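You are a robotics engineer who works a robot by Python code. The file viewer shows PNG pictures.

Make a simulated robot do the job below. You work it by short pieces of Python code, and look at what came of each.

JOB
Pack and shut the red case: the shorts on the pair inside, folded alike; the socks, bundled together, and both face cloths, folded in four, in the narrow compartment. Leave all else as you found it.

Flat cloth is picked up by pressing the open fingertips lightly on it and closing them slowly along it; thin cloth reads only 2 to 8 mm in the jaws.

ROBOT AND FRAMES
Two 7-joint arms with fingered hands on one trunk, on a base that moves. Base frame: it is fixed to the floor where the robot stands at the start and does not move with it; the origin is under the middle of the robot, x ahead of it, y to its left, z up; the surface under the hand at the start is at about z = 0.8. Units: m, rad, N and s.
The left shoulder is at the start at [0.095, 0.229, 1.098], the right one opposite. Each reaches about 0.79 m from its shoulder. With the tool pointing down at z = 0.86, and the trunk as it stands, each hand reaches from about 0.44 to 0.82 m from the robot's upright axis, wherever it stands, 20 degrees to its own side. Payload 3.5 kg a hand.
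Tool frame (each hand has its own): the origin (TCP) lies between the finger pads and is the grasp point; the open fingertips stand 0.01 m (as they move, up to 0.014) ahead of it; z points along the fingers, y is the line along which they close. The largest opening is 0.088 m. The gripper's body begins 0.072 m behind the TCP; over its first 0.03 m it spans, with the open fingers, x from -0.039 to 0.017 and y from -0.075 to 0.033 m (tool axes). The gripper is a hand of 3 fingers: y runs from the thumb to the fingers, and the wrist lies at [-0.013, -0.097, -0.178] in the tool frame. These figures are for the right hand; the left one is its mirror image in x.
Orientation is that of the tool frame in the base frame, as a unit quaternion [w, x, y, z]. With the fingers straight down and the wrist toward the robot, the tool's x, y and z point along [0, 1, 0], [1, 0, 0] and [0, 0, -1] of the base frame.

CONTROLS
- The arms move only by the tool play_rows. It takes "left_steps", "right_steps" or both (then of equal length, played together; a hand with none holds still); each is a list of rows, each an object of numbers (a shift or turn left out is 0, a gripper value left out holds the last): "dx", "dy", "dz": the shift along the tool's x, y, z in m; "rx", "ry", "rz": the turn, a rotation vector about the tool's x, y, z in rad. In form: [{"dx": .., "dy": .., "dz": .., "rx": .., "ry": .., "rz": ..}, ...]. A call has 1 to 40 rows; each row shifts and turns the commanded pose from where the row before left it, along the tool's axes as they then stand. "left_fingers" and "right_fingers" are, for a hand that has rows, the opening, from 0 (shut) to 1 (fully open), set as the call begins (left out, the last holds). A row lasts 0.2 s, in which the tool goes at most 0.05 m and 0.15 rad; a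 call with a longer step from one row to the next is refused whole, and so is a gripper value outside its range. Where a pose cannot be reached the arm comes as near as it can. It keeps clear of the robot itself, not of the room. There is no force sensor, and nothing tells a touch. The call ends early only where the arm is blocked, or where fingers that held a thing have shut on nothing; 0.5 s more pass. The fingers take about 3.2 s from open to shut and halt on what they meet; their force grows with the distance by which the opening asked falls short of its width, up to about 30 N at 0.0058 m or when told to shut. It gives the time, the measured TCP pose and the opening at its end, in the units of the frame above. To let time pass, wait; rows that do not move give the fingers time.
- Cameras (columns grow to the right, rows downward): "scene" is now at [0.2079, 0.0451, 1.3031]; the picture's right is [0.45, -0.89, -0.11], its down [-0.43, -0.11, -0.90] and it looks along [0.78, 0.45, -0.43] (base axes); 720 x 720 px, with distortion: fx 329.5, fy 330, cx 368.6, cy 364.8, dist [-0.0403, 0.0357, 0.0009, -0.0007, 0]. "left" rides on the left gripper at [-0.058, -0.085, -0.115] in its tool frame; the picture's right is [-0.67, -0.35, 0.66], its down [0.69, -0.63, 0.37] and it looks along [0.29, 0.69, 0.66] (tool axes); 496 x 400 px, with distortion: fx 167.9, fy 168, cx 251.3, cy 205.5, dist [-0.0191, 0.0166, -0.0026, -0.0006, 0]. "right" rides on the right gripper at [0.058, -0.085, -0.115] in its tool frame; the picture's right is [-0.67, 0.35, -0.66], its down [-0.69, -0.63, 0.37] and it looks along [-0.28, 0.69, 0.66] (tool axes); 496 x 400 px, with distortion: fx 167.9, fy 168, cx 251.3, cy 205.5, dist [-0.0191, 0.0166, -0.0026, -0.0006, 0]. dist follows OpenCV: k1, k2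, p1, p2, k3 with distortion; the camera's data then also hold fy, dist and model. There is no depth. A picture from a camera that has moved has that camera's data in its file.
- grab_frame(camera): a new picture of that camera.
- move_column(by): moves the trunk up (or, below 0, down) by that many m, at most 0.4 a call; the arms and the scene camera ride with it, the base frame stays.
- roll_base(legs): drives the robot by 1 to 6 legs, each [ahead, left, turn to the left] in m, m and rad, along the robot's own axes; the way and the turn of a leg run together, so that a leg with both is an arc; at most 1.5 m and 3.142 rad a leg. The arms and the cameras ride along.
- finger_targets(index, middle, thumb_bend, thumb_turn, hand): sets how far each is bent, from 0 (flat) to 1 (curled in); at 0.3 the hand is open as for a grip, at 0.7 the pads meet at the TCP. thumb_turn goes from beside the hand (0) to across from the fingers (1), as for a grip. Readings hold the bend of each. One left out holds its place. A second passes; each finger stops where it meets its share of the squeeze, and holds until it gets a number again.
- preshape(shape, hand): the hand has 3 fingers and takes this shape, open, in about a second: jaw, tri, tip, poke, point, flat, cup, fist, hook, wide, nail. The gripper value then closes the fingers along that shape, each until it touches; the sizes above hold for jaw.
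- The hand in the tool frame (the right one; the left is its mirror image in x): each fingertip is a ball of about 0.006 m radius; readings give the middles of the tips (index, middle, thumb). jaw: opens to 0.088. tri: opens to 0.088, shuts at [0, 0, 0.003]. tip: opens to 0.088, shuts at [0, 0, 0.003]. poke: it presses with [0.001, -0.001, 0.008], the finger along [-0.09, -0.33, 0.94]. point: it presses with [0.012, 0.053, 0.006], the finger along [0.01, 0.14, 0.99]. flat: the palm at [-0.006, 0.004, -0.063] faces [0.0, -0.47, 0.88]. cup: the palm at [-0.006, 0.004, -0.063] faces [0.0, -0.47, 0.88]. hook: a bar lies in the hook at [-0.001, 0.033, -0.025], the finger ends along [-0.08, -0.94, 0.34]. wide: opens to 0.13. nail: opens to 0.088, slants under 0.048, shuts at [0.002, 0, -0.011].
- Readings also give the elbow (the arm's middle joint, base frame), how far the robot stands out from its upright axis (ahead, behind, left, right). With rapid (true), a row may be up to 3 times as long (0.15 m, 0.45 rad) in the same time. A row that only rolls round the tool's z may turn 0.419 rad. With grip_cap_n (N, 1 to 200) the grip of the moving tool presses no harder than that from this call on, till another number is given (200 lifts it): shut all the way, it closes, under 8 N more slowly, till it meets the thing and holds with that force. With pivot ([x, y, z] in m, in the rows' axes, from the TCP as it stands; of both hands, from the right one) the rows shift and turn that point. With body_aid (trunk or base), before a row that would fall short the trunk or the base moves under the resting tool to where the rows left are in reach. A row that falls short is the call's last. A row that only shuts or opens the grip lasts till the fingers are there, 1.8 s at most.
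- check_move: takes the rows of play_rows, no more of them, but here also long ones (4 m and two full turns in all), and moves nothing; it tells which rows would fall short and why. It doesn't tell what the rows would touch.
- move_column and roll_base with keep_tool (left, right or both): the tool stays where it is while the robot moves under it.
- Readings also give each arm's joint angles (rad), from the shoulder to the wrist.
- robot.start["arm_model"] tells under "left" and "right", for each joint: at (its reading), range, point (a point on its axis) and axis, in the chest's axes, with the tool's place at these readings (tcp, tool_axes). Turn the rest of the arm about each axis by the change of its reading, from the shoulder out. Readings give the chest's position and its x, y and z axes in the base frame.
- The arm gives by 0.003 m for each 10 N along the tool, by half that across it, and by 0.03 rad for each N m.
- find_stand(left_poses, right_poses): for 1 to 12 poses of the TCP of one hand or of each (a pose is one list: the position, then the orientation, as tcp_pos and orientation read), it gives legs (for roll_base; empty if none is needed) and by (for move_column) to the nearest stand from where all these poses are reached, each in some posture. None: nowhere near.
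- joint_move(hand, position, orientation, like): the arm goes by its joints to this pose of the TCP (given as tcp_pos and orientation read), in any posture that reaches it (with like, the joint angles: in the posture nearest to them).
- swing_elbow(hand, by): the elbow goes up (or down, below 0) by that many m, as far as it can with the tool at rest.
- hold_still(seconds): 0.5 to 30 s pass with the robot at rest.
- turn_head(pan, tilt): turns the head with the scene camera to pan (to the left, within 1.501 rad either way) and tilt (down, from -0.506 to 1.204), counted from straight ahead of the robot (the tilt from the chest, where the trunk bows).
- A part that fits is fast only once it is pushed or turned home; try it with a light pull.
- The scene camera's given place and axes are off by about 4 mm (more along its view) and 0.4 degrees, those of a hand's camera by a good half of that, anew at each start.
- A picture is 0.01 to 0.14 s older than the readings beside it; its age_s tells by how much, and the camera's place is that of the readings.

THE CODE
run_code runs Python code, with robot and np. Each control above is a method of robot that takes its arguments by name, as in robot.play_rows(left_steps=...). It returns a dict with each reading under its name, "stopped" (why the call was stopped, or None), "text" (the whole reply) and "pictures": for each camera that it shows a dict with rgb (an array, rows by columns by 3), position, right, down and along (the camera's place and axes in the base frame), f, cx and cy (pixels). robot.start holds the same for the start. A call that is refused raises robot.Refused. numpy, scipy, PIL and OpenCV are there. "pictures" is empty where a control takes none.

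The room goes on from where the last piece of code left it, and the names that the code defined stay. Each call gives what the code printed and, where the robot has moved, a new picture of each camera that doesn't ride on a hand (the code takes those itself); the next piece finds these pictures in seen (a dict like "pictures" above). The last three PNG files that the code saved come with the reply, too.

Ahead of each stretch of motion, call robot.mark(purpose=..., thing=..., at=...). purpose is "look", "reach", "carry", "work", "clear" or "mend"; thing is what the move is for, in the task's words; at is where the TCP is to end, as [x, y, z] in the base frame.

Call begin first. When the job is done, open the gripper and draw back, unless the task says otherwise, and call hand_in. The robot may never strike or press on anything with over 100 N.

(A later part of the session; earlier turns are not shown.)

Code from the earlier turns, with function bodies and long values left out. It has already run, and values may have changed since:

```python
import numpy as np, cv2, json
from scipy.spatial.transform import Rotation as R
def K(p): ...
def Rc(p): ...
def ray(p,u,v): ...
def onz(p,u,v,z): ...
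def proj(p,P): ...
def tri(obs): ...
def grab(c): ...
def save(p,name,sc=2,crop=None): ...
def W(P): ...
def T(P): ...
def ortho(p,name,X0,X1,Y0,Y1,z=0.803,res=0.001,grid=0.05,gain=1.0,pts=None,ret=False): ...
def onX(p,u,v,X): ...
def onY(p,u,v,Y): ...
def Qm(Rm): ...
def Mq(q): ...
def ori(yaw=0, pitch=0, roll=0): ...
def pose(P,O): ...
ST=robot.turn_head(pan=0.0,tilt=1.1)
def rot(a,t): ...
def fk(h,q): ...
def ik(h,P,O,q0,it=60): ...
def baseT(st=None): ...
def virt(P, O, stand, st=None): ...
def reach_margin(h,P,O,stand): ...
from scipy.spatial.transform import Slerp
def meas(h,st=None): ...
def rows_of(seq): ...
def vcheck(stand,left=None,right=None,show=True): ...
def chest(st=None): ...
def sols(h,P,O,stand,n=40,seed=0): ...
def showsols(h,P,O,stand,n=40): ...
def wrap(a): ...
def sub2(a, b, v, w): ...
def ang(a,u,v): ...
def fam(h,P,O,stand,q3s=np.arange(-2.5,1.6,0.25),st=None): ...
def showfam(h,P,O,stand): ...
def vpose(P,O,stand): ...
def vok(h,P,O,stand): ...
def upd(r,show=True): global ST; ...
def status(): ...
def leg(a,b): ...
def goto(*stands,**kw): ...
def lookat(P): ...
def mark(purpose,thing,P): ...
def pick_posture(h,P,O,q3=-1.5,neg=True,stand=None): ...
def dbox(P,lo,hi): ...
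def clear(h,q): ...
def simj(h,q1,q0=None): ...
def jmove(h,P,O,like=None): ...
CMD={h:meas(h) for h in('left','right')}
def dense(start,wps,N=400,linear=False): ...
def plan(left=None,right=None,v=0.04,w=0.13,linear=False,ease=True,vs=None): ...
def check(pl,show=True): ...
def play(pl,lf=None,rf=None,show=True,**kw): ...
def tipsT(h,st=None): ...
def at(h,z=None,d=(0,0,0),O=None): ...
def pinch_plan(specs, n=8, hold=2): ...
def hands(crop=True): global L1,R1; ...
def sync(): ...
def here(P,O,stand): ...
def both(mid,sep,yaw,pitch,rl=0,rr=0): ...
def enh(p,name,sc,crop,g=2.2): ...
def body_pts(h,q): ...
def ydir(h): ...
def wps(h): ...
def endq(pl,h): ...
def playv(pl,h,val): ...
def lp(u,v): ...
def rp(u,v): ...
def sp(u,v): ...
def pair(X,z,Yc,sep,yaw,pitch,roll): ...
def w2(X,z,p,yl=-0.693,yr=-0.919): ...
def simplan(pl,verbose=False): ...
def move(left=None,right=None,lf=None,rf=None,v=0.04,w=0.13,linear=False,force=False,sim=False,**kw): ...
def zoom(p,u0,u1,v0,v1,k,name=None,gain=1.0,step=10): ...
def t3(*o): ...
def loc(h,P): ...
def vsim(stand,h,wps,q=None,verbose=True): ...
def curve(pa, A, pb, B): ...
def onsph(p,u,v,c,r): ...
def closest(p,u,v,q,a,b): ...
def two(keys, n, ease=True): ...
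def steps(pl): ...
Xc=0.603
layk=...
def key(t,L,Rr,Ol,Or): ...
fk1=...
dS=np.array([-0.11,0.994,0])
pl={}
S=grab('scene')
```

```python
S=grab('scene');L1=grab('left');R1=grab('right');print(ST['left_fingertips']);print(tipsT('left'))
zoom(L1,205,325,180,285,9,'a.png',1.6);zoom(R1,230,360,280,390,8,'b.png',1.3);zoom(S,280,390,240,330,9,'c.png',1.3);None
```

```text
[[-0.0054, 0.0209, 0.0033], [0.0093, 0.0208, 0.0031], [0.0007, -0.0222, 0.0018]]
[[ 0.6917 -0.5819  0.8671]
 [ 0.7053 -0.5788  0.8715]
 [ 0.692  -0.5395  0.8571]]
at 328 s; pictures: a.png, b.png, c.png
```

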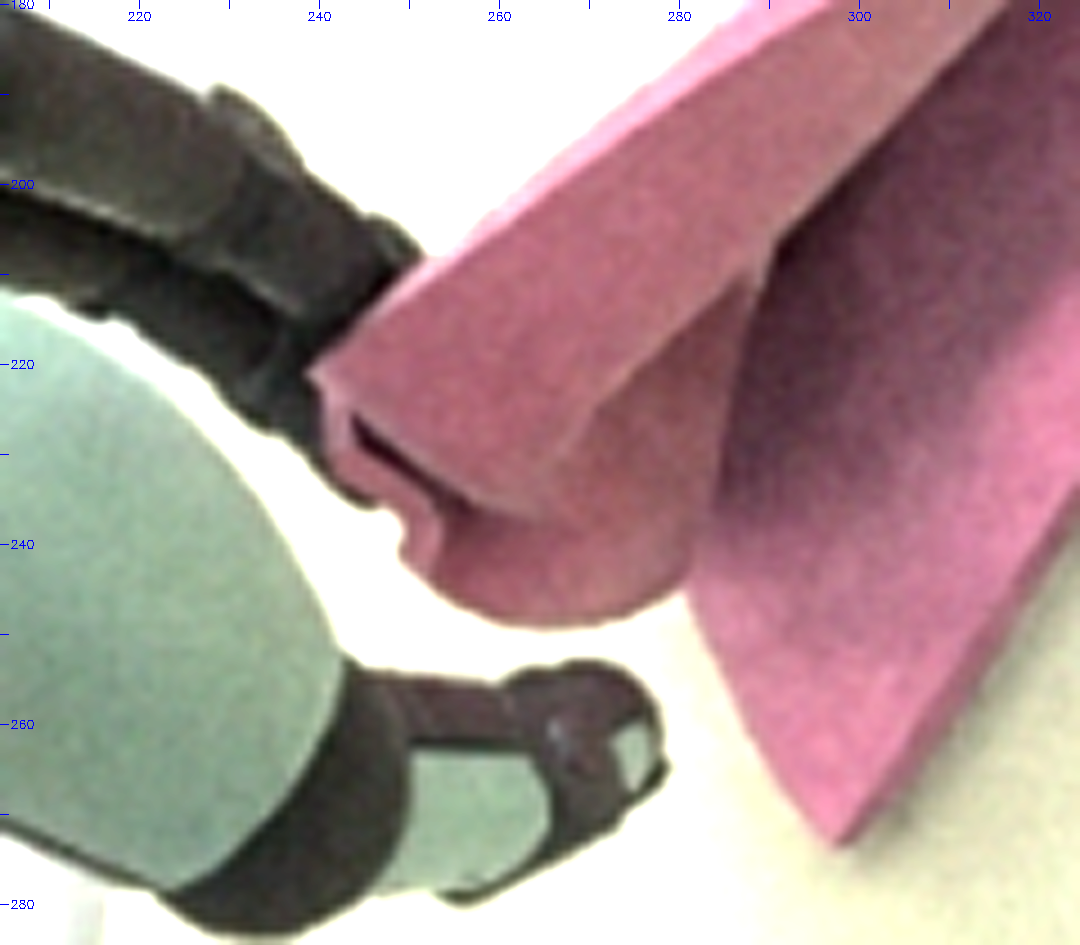

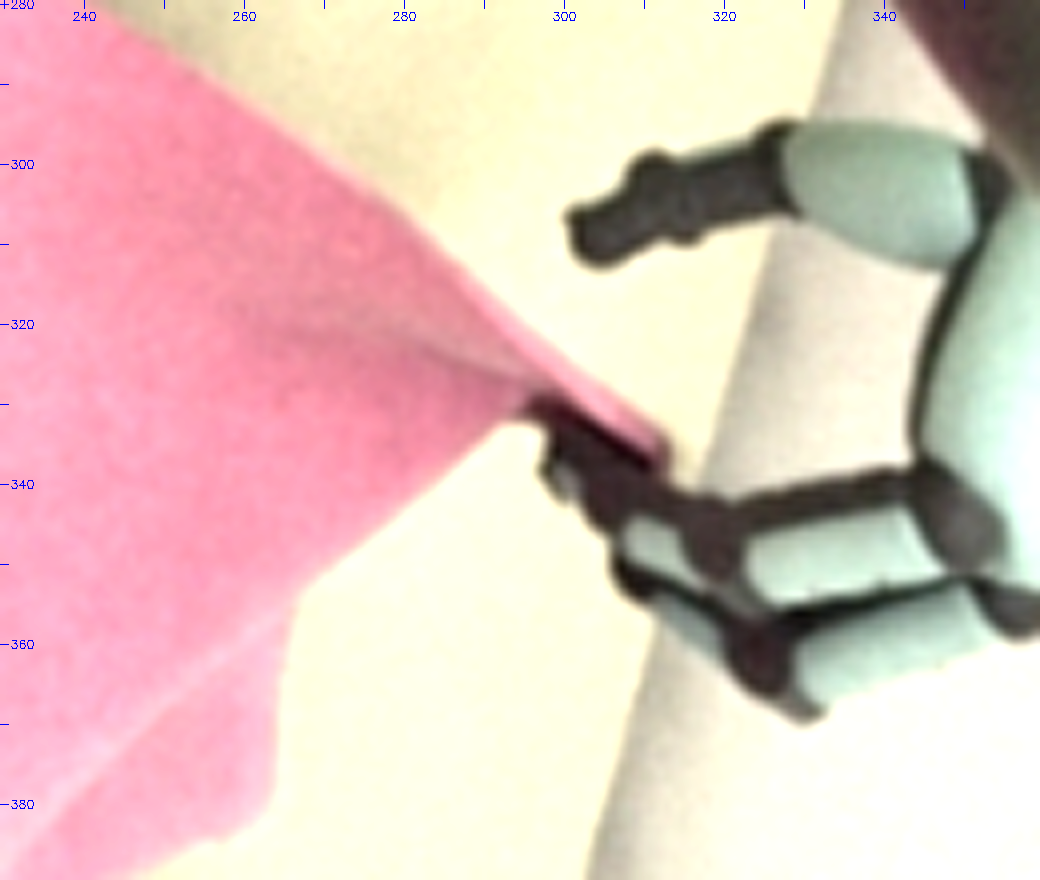

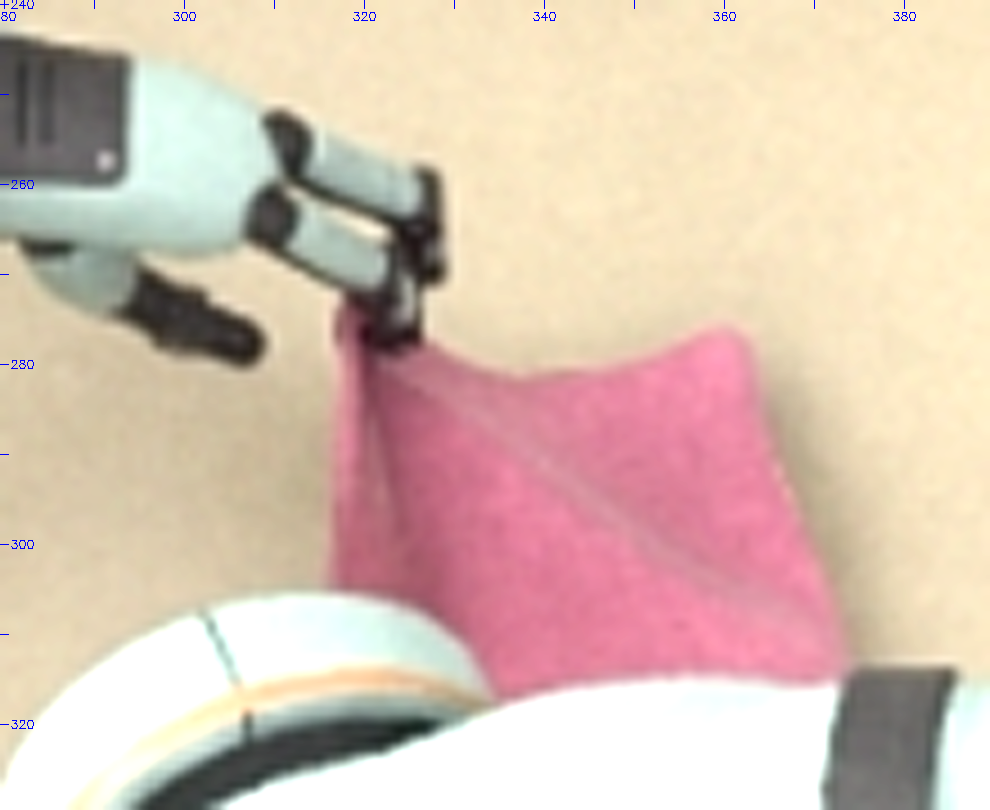

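```python
print('far bottom corner',T(onz(L1,297.5,273.5,0.804)).round(4))
zoom(R1,130,260,225,330,8,'b.png',1.1,step=5)
ortho(R1,'o1.png',0.40,0.82,-0.85,-0.48,z=0.808,res=0.0006);ortho(L1,'o2.png',0.40,0.82,-0.85,-0.48,z=0.805,res=0.0006)
print({k:v for k,v in ST.items() if 'left' in k and ('bend' in k or 'finger' in k)})
```

```text
far bottom corner [ 0.7191 -0.5501  0.804 ]
{'left_bend': [0.56, 0.56, 0.55, 1.0], 'left_fingertips': [[-0.0054, 0.0209, 0.0033], [0.0093, 0.0208, 0.0031], [0.0007, -0.0222, 0.0018]]}
at 328 s; pictures: b.png, o1.png, o2.png
```

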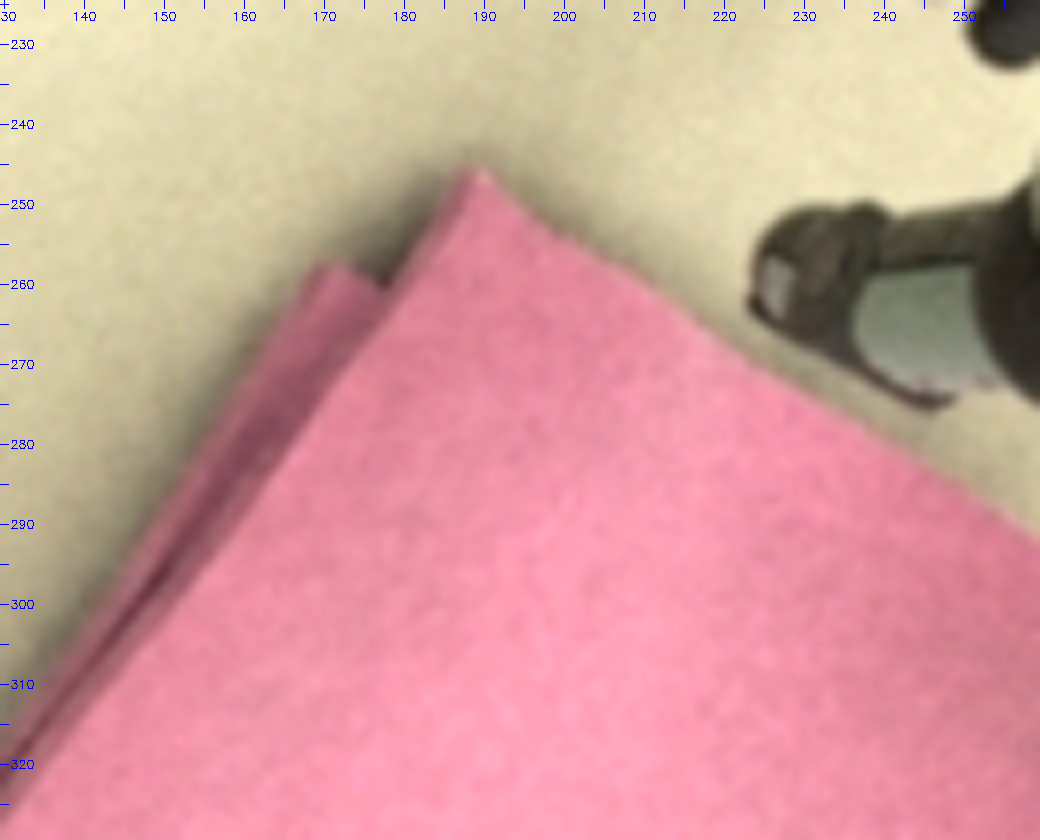

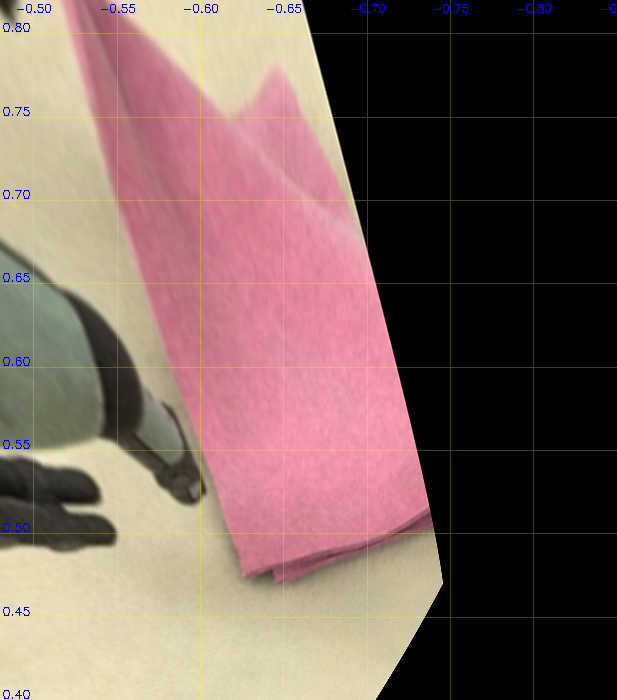

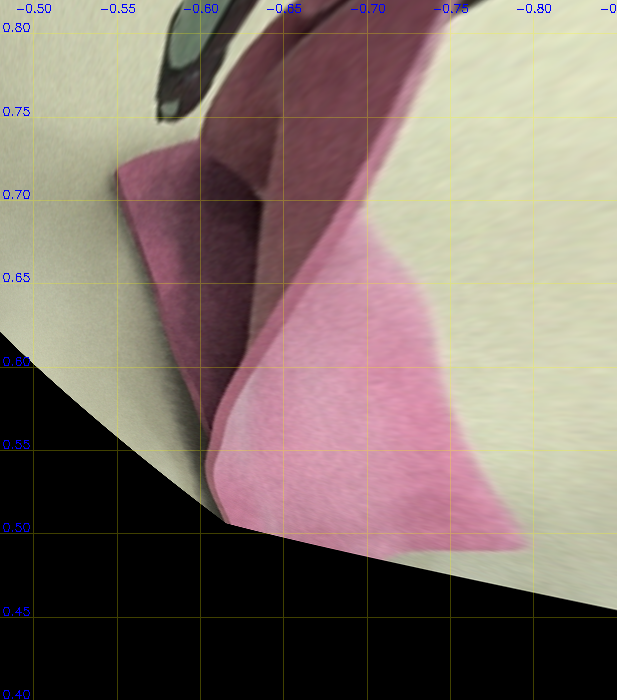

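```python
mark('mend','pink face cloth',[0.707,-0.552,0.825])
wl=[([0.708,-0.552,0.8245],ori(-78,14,14))]
wr=[([0.475,-0.66,0.925],ori(92,-6,-20)),([0.50,-0.93,0.95],ori(62,10,-12))]
move(wl,wr,v=0.04,w=0.12,sim=True)
upd(robot.finger_targets(index=0.3,hand='left'),False)
print(ST['left_bend'],ST['left_fingertips'])
S=grab('scene');L1=grab('left');zoom(L1,195,345,160,300,7,'a.png',1.4);ortho(S,'o1.png',0.40,0.85,-0.85,-0.45,z=0.81,res=0.0006)
```

```text
left rows 11 clear {'lid': 0.313, 'case': 0.282, 'wall': 0.343, 'tab': 0.08} err 0.0001 q4max 0.94 q [ 0.8   0.63 -0.64  0.74  2.26 -1.15 -1.47]
right rows 11 clear {'lid': 0.567, 'case': 0.462, 'wall': 0.546, 'tab': 0.167} err 0.0002 q4max 2.33 q [ 0.73  1.2  -1.05  2.33  0.88 -0.83  0.57]
left [ 0.7063 -0.5535  0.8254] err mm [-1.7 -1.5  0.9] rot 0.006 w 0.0302 elb [ 0.37 -0.42  1.07] q [ 0.78  0.65 -0.64  0.8   2.23 -1.13 -1.44]
right [ 0.4986 -0.9323  0.9524] err mm [-1.4 -2.3  2.4] rot 0.009 w 0.0302 elb [ 0.3  -1.29  1.15] q [ 0.72  1.21 -1.03  2.35  0.9  -0.83  0.56]
[0.32, 0.58, 0.55, 1.0] [[-0.0046, 0.0489, 0.0032], [0.0079, 0.0189, 0.003], [0.0007, -0.0222, 0.0018]]
at 331 s; pictures: scene, a.png, o1.png
```

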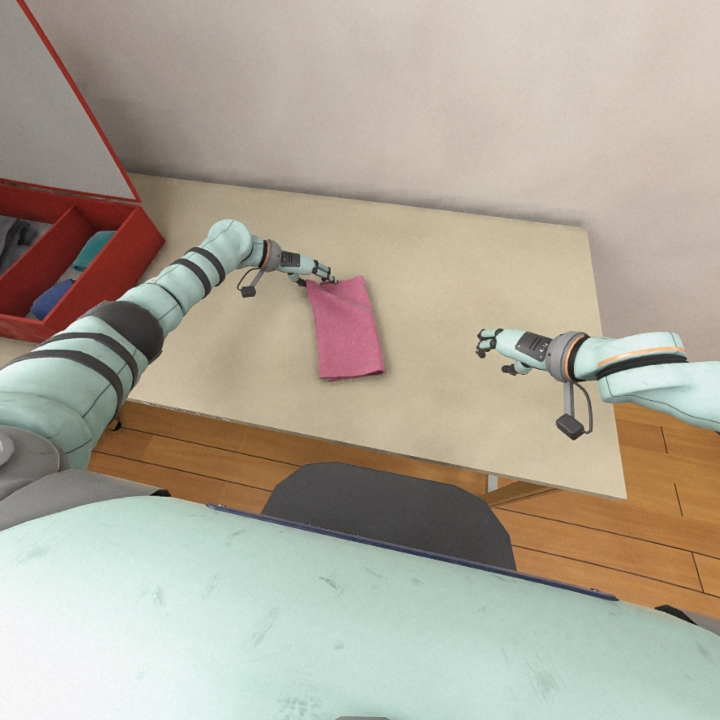

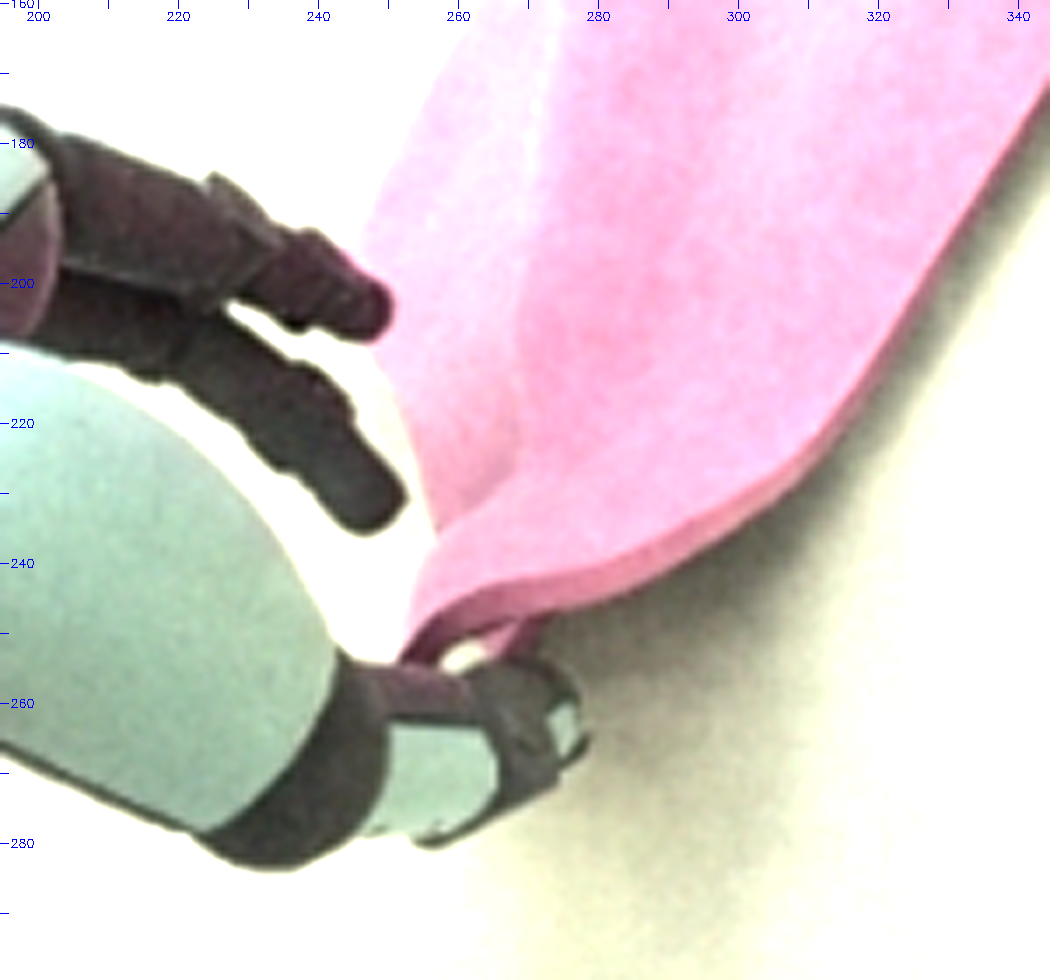

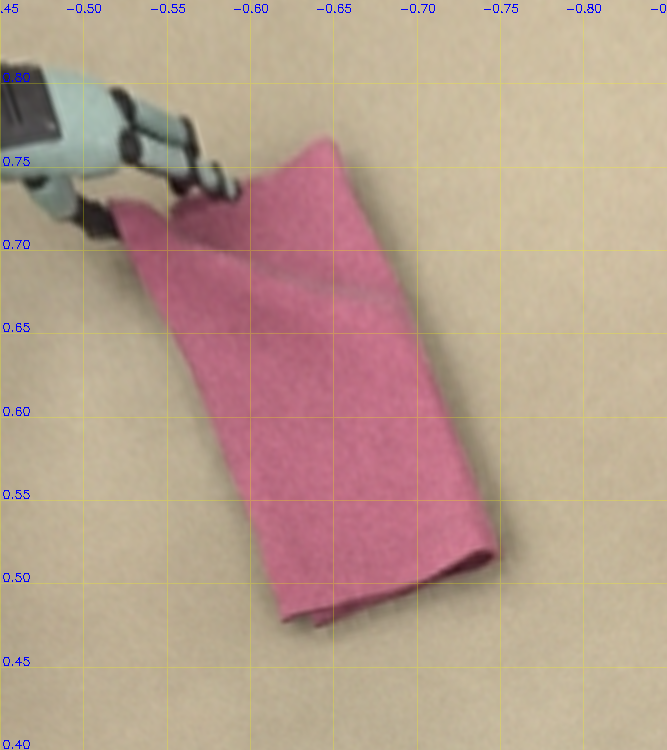

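```python
mark('clear','pink face cloth',[0.67,-0.50,0.885])
move([([0.700,-0.528,0.831],ori(-78,14,14)),([0.688,-0.508,0.855],ori(-74,11,11)),([0.665,-0.51,0.89],ori(-66,5,5))],None,lf=0.042,v=0.02,w=0.1,sim=True)
print(ST['left_bend'],ST['left_fingertips'])
S=grab('scene');hands(False);ortho(S,'o1.png',0.42,0.82,-0.80,-0.45,z=0.81,res=0.0005);ortho(L1,'o2.png',0.42,0.82,-0.80,-0.45,z=0.81,res=0.0005)
```

```text
left rows 7 clear {'lid': 0.292, 'case': 0.255, 'wall': 0.346, 'tab': 0.082} err 0.0002 q4max 1.25 q [ 0.76  0.98 -0.78  1.25  2.1  -1.06 -0.84]
left [ 0.6634 -0.5109  0.8913] err mm [-1.6 -0.9  1.3] rot 0.003 w 0.0412 elb [ 0.34 -0.34  1.12] q [ 0.77  1.   -0.8   1.29  2.1  -1.04 -0.82]
[0.51, 0.51, 0.52, 1.0] [[-0.0049, 0.0268, 0.003], [0.0095, 0.0266, 0.004], [0.0004, -0.0272, 0.0032]]
at 333 s; pictures: scene, hands.png, o1.png, o2.png
```

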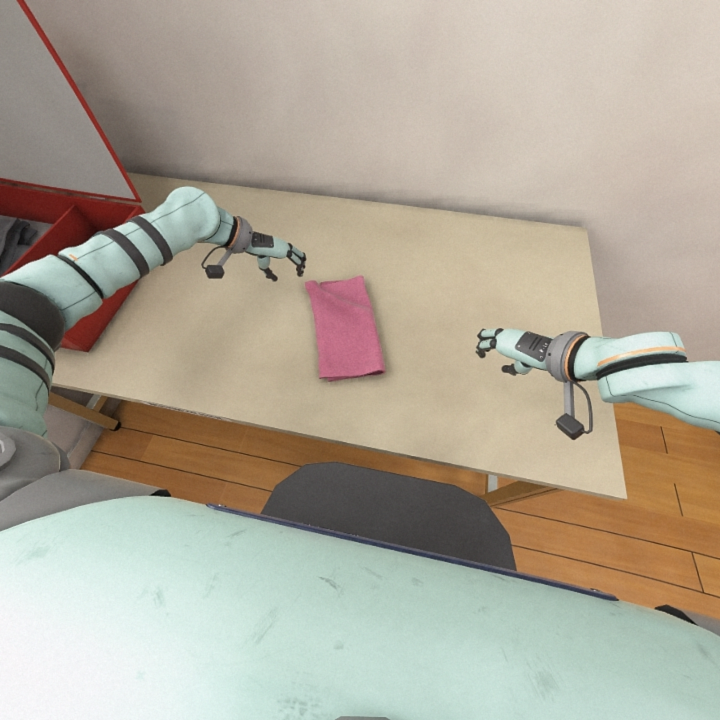

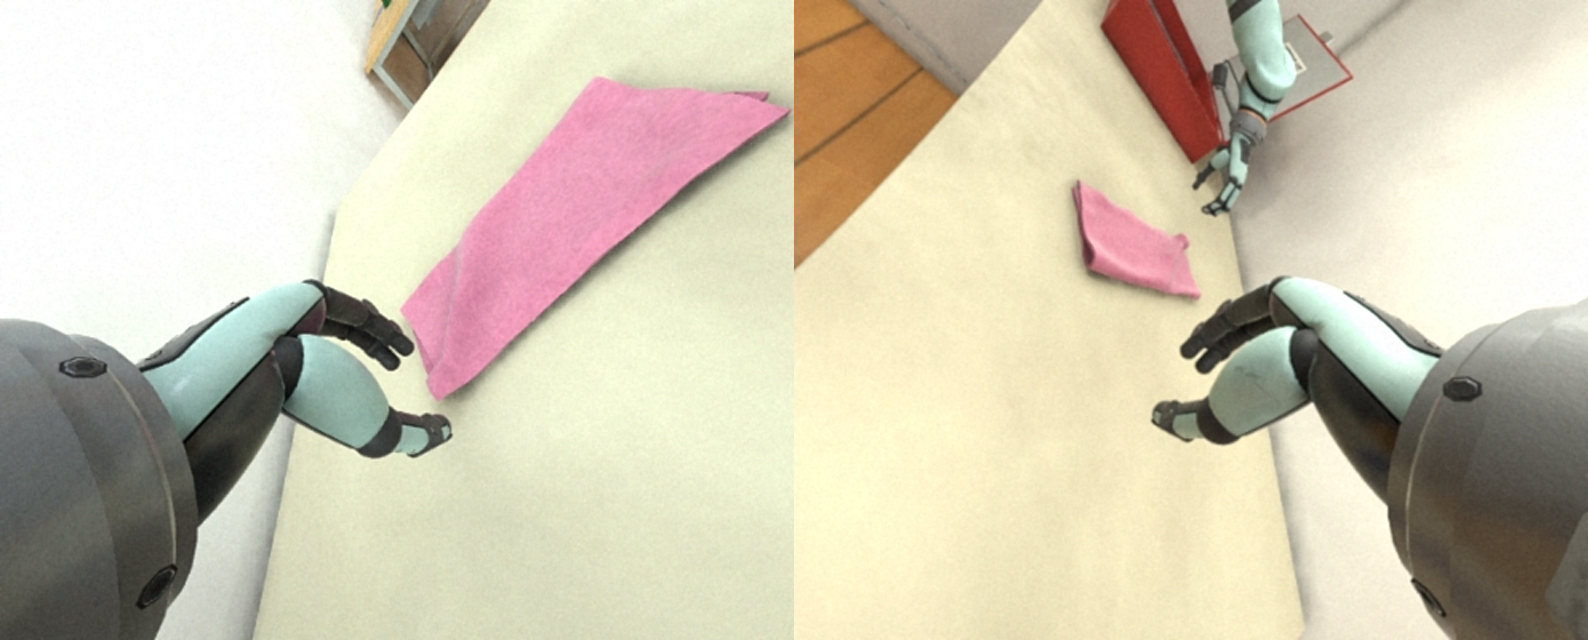

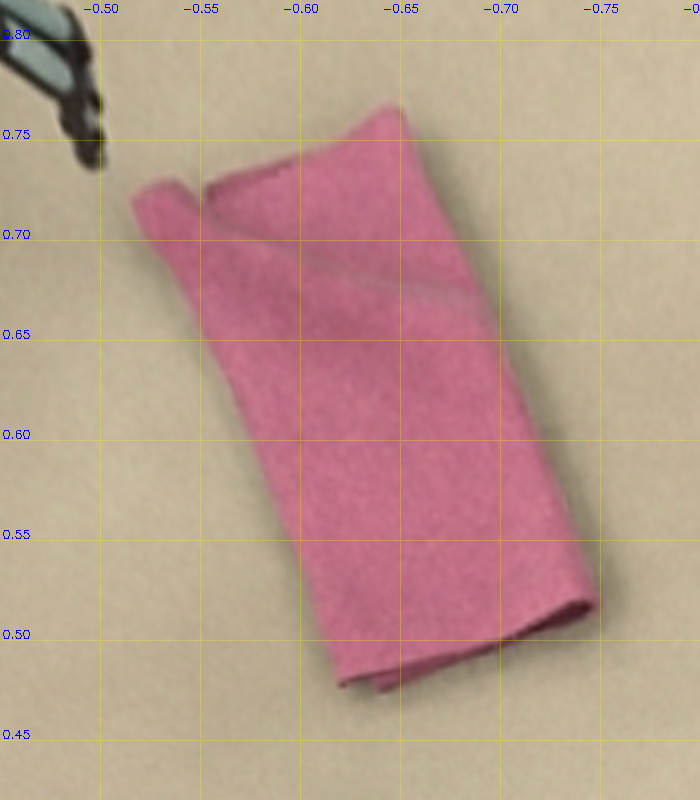

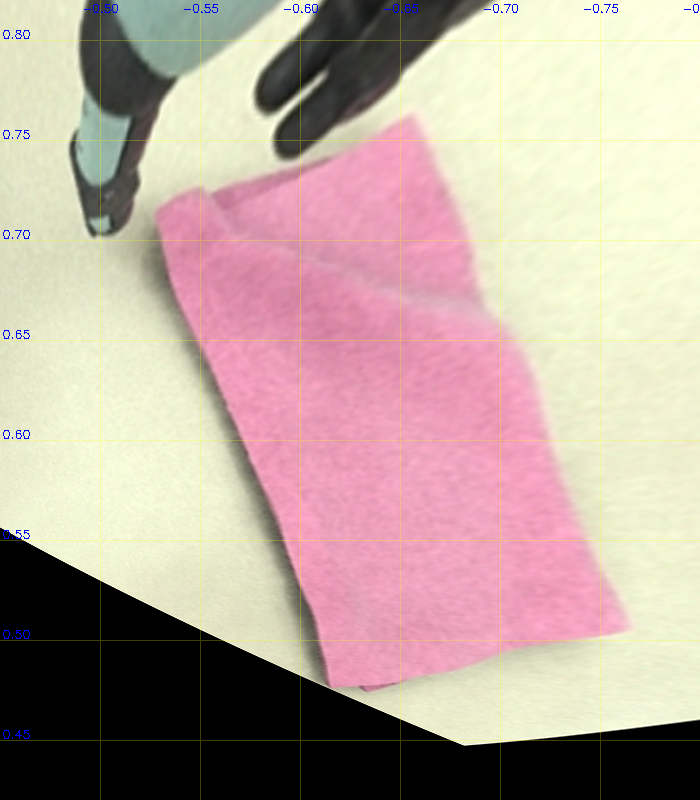

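```python
zoom(S,295,395,265,390,8,'a.png',1.2,step=5);zoom(L1,235,335,150,265,9,'b.png',1.0,step=5);zoom(R1,165,265,105,195,10,'c.png',1.1,step=5);None
```

```text
at 333 s; pictures: a.png, b.png, c.png
```

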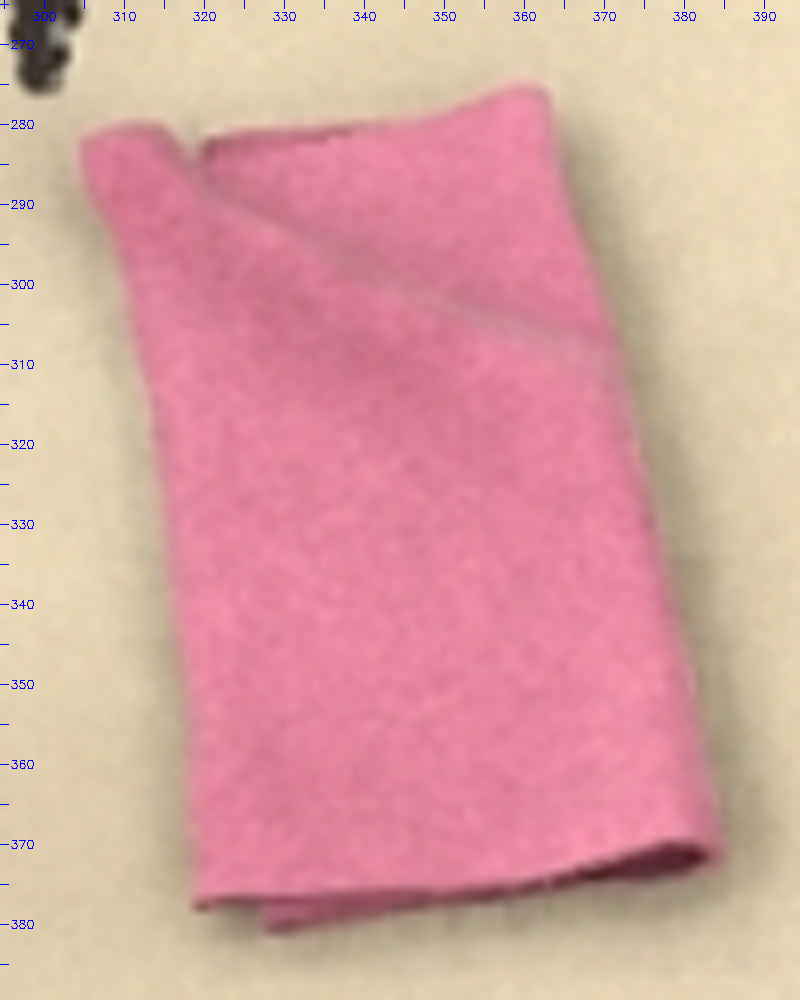

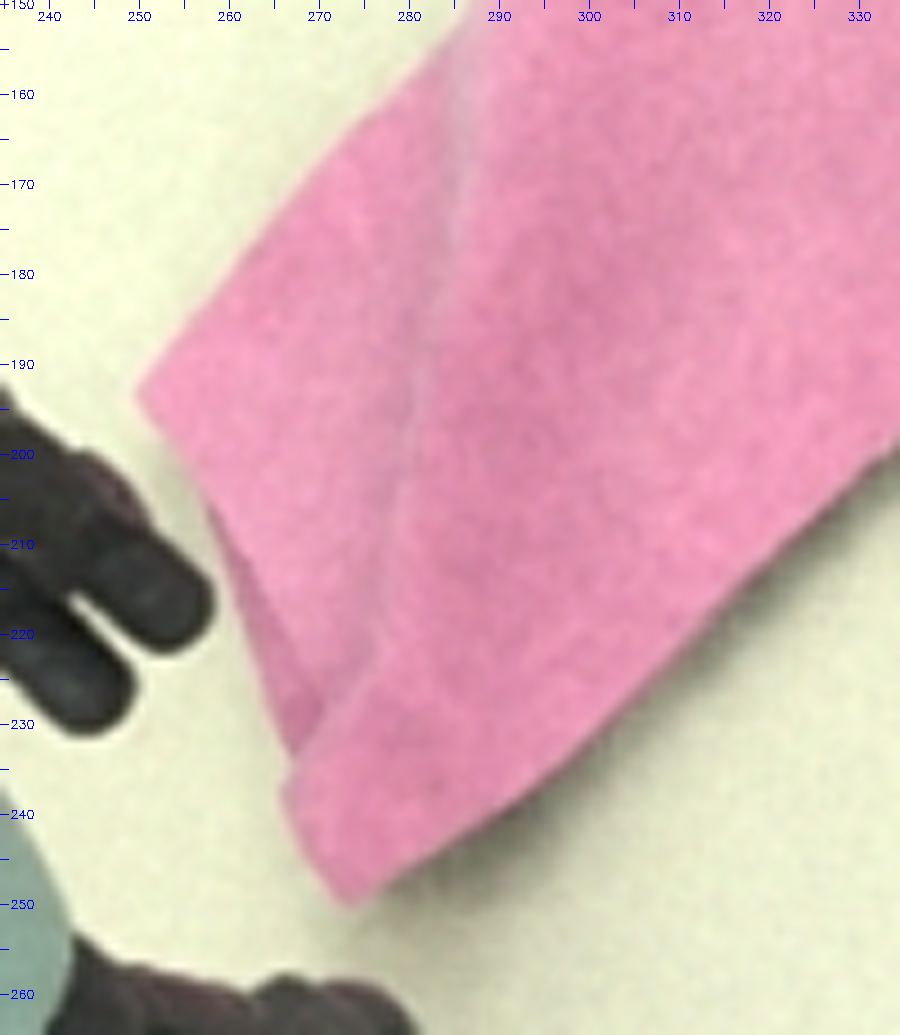

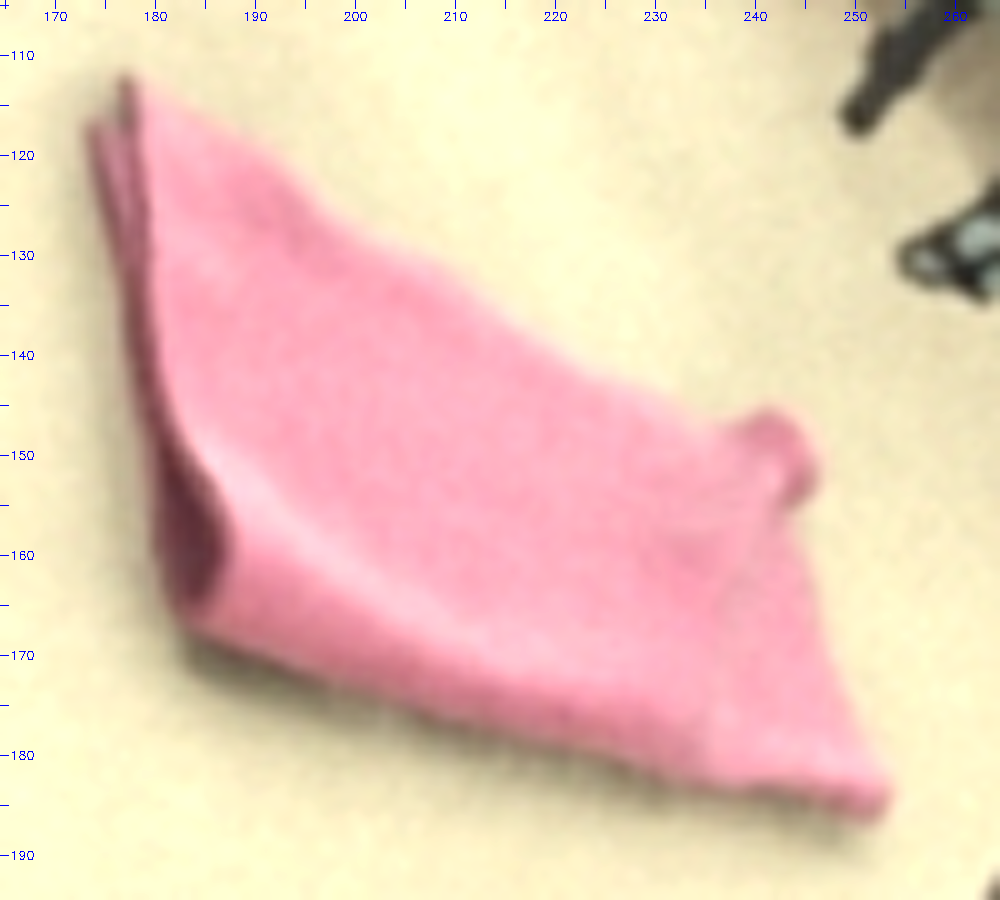

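```python
print('tip');t3((S,304.7,282.5),(L1,273.5,250))
print('arch');t3((S,313,280),(L1,265.7,238));t3((S,313,280),(R1,243.5,146.5))
print('edge');curve(L1,[(280,246.5),(292,238),(305,226.5),(320,210.5),(333,199)],S,[(304.7,282.5),(305.5,288),(308.5,294),(311,303),(313.5,314),(315,326),(316.5,340)])
print('near top corner');t3((S,318.5,378),(R1,177,111.7));print('near bottom corner');t3((S,327.5,381),(R1,173.3,116.7))
print('fold near');t3((S,385,371.5),(R1,185,165));print('fold far');t3((S,362.5,276),(R1,253.5,184.5))
print('bottom far corner',T(onz(S,319.5,282,0.805)).round(3))
```

```text
tip
[ 0.7047 -0.5225  0.8234] [0.002, 0.002]
arch
[ 0.7136 -0.5411  0.8268] [0.0016, 0.0016]
[ 0.7016 -0.5419  0.8314] [0.0082, 0.0082]
edge
(280, 246.5) [305.6 288.2] [ 0.696 -0.526  0.817] [0.0001, 0.0001]
(292, 238) [309.1 296.2] [ 0.683 -0.537  0.806] [0.0, 0.0]
(305, 226.5) [311.3 304.5] [ 0.662 -0.548  0.802] [0.0001, 0.0001]
(320, 210.5) [313.4 313.6] [ 0.637 -0.561  0.804] [0.0001, 0.0001]
(333, 199) [314.3 320.6] [ 0.618 -0.568  0.804] [0.0001, 0.0001]
near top corner
[ 0.4792 -0.6171  0.8041] [0.0002, 0.0002]
near bottom corner
[ 0.4766 -0.6367  0.8015] [0.0009, 0.0009]
fold near
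[ 0.5158 -0.7502  0.8125] [0.001, 0.001]
fold far
[ 0.7601 -0.6506  0.8148] [0.0006, 0.0006]
bottom far corner [ 0.731 -0.549  0.805]
at 333 s; pictures: none, as the robot has not moved
```

```python
OL=ori(-80,22,8);GL=np.array([0.700,-0.531,0.8195])
OR_=ori(107,-3,-6);yr=OR_[:,1].copy();yr[2]=0
GR=np.array([0.498,-0.6245,0.8085])+0.0175*yr/np.linalg.norm(yr)
print(GR)
mark('mend','pink face cloth',GL)
wl=[(GL+[-0.006,0.012,0.035],OL),(GL+[0,0.003,0.010],OL),(GL,OL)]
wr=[([0.495,-0.74,0.905],ori(92,3,-10)),(GR+[0,-0.006,0.035],OR_),(GR+[0,0,0.012],OR_),(GR,OR_)]
move(wl,wr,lf=0.03,rf=0.023,v=0.035,w=0.12,sim=True)
print(tipsT('left'));print(tipsT('right'))
hands()
```

```text
[ 0.4929 -0.6078  0.8085]
left rows 12 clear {'lid': 0.26, 'case': 0.228, 'wall': 0.348, 'tab': 0.067} err 0.0099 q4max 1.22 q [ 0.96  0.52 -0.61  0.19  2.57 -1.54 -1.65]
right rows 12 clear {'lid': 0.552, 'case': 0.467, 'wall': 0.507, 'tab': 0.09} err 0.0002 q4max 2.3 q [ 1.15 -0.05 -1.4   0.97  1.68 -0.9  -0.58]
Traceback (most recent call last):
  File "code135", line 8, in <module>
    move(wl,wr,lf=0.03,rf=0.023,v=0.035,w=0.12,sim=True)
    ~~~~^^^^^^^^^^^^^^^^^^^^^^^^^^^^^^^^^^^^^^^^^^^^^^^^
  File "code77", line 15, in move
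    if not simplan(pl,sim) and not force: raise RuntimeError('too little room')
                                          ^^^^^^^^^^^^^^^^^^^^^^^^^^^^^^^^^^^^^
RuntimeError: too little room
at 333 s; pictures: none, as the robot has not moved
```

```python
OL=ori(-72,19,18);GL=np.array([0.699,-0.531,0.8185])
wl=[(GL+[-0.006,0.012,0.035],OL),(GL+[0,0.003,0.010],OL),(GL,OL)]
move(wl,wr,lf=0.03,rf=0.023,v=0.035,w=0.12,sim=True)
print(tipsT('left'));print(tipsT('right'))
hands()
```

```text
left rows 12 clear {'lid': 0.307, 'case': 0.252, 'wall': 0.354, 'tab': 0.064} err 0.0002 q4max 1.24 q [ 0.65  0.68 -0.54  0.89  2.25 -0.99 -1.55]
right rows 12 clear {'lid': 0.552, 'case': 0.467, 'wall': 0.507, 'tab': 0.09} err 0.0002 q4max 2.3 q [ 1.15 -0.05 -1.4   0.97  1.68 -0.9  -0.58]
left [ 0.6965 -0.5319  0.819 ] err mm [-2.5 -0.9  0.5] rot 0.005 w 0.0288 elb [ 0.33 -0.4   1.04] q [ 0.62  0.7  -0.53  0.96  2.22 -0.96 -1.51]
right [ 0.4899 -0.6086  0.8121] err mm [-3.  -0.8  3.6] rot 0.009 w 0.0232 elb [ 0.41 -0.95  1.08] q [ 1.15 -0.02 -1.4   1.03  1.66 -0.91 -0.54]
[[ 0.6988 -0.5525  0.8206]
 [ 0.7123 -0.5469  0.8261]
 [ 0.6921 -0.5137  0.8095]]
[[ 0.4806 -0.5941  0.808 ]
 [ 0.4937 -0.5896  0.809 ]
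 [ 0.4952 -0.6266  0.8116]]
at 336 s; pictures: scene, hands.png
```

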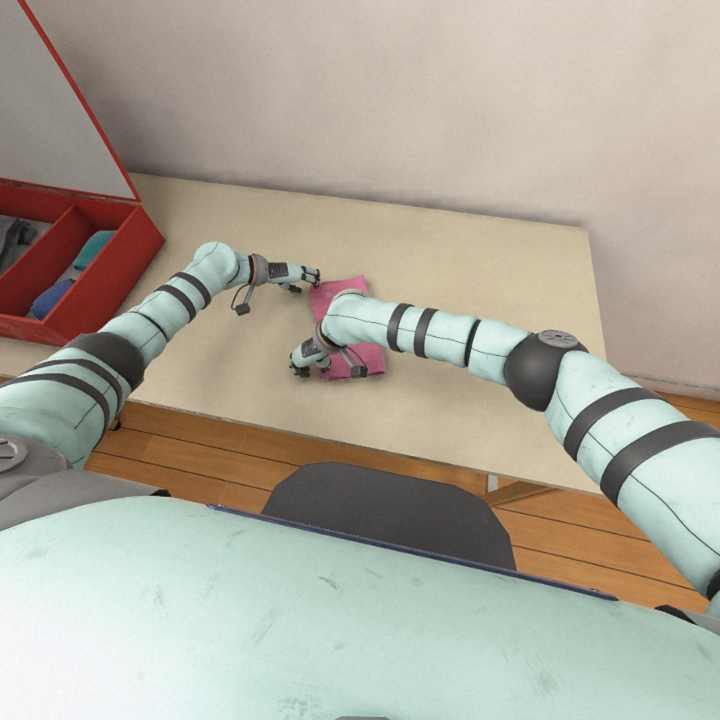

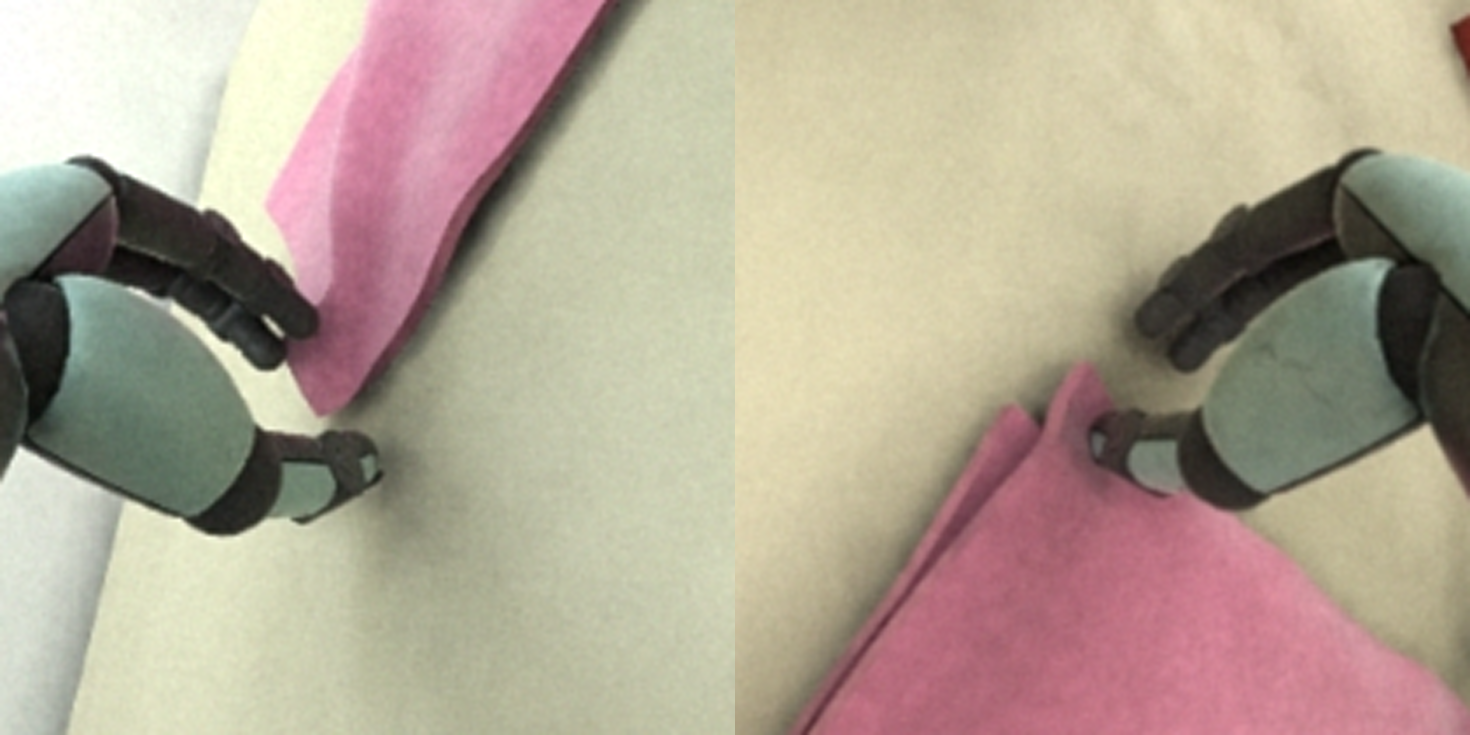

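```python
def lin_plan(specs,n=5,hold=3):
    pl={}
    for h,(P,O) in specs.items():
        p0,o0=CMD[h];sl=Slerp([0,1],R.from_matrix([o0,O]));seq=[CMD[h]]
        for i in range(1,n+1): seq.append((p0+(np.array(P)-p0)*i/n,sl(i/n).as_matrix()))
        pl[h]=seq+[seq[-1]]*hold
    return pl
pl=lin_plan({'left':([0.697,-0.543,0.8125],ori(-72,19,16)),'right':(GR-0.009*yr+[0.001,0,-0.0005],OR_)},n=4,hold=4)
play(pl,lf=0.0,rf=0.0);print(ST['left_fingertips'],ST['right_fingertips'])
hands()
```

```text
left [ 0.6955 -0.5434  0.8138] err mm [-1.5 -0.4  1.3] rot 0.005 w 0.0 elb [ 0.34 -0.41  1.04] q [ 0.64  0.67 -0.55  0.93  2.21 -0.98 -1.48]
right [ 0.4937 -0.6173  0.8117] err mm [-2.8 -0.9  3.7] rot 0.007 w 0.0 elb [ 0.42 -0.96  1.08] q [ 1.14  0.01 -1.39  1.06  1.66 -0.91 -0.54]
[[-0.0047, -0.0022, 0.0023], [0.01, 0.0003, 0.0027], [0.0015, 0.0021, 0.0016]] [[0.0053, -0.0022, 0.002], [-0.0086, -0.0032, 0.0029], [-0.0009, -0.0003, 0.0023]]
at 338 s; pictures: scene, hands.png
```

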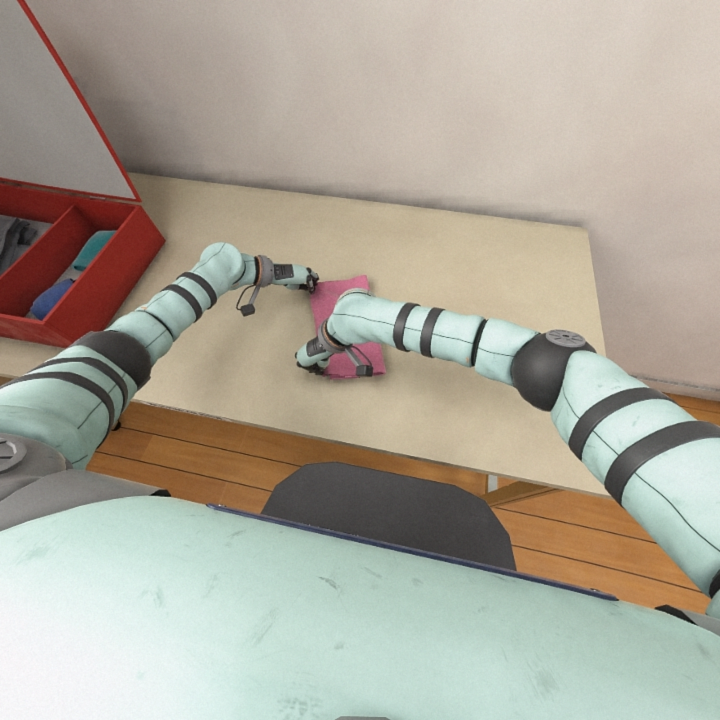

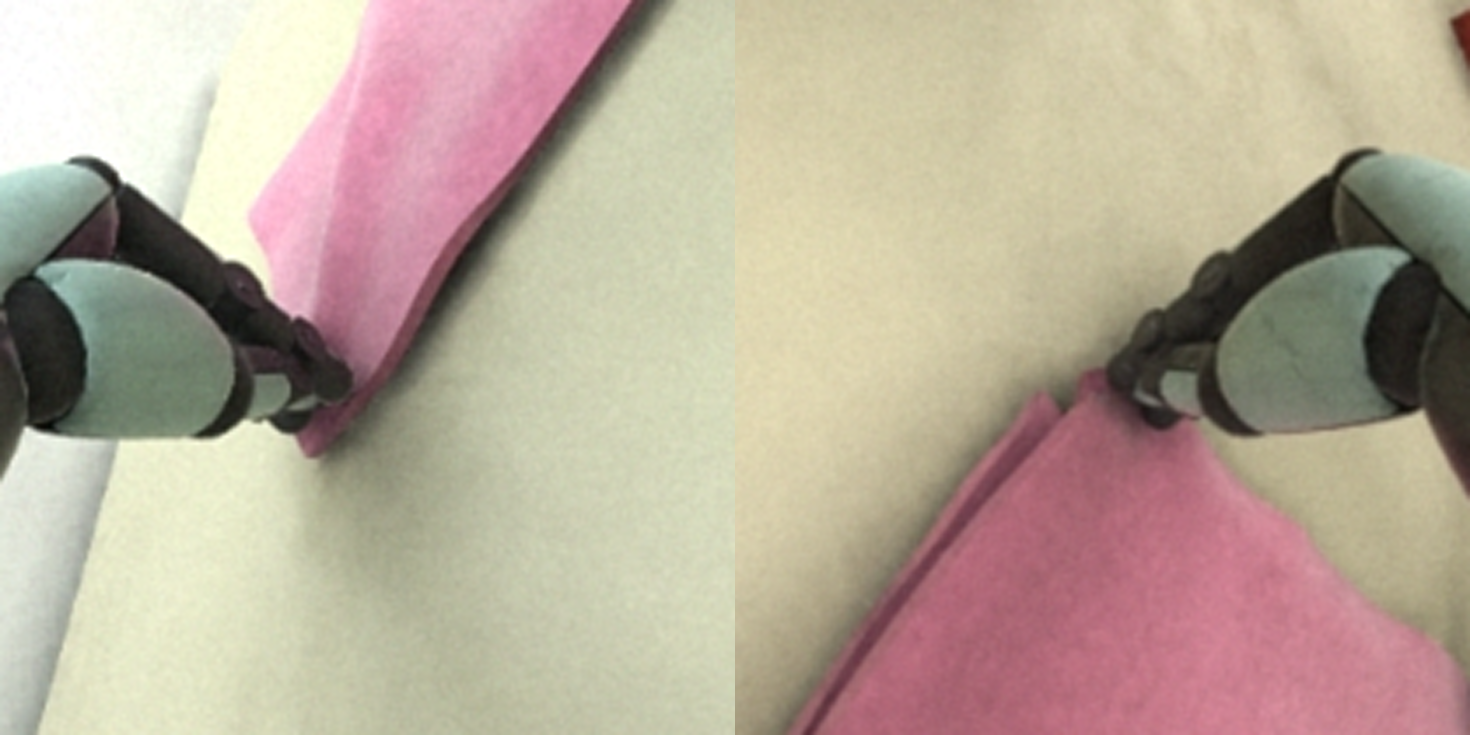

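```python
for nm,p,uv in [('far top tip',L1,(259,260.5)),('far edge',L1,(280,237)),('far edge',L1,(298,201)),('far edge',L1,(325,168)),('near top',R1,(227,236)),('near bottom',R1,(214.5,242)),('near top edge',R1,(261,255)),('near top edge',R1,(275,272))]:
    print(nm,T(onz(p,*uv,0.804)).round(4))
S=grab('scene');ortho(S,'o1.png',0.42,0.82,-0.80,-0.45,z=0.806,res=0.0005)
```

```text
far top tip [ 0.7079 -0.5276  0.804 ]
far edge [ 0.6744 -0.5361  0.804 ]
far edge [ 0.6492 -0.556   0.804 ]
far edge [ 0.6196 -0.5638  0.804 ]
near top [ 0.4865 -0.6271  0.804 ]
near bottom [ 0.4838 -0.6408  0.804 ]
near top edge [ 0.5252 -0.6019  0.804 ]
near top edge [ 0.5518 -0.5956  0.804 ]
at 338 s; pictures: o1.png
```

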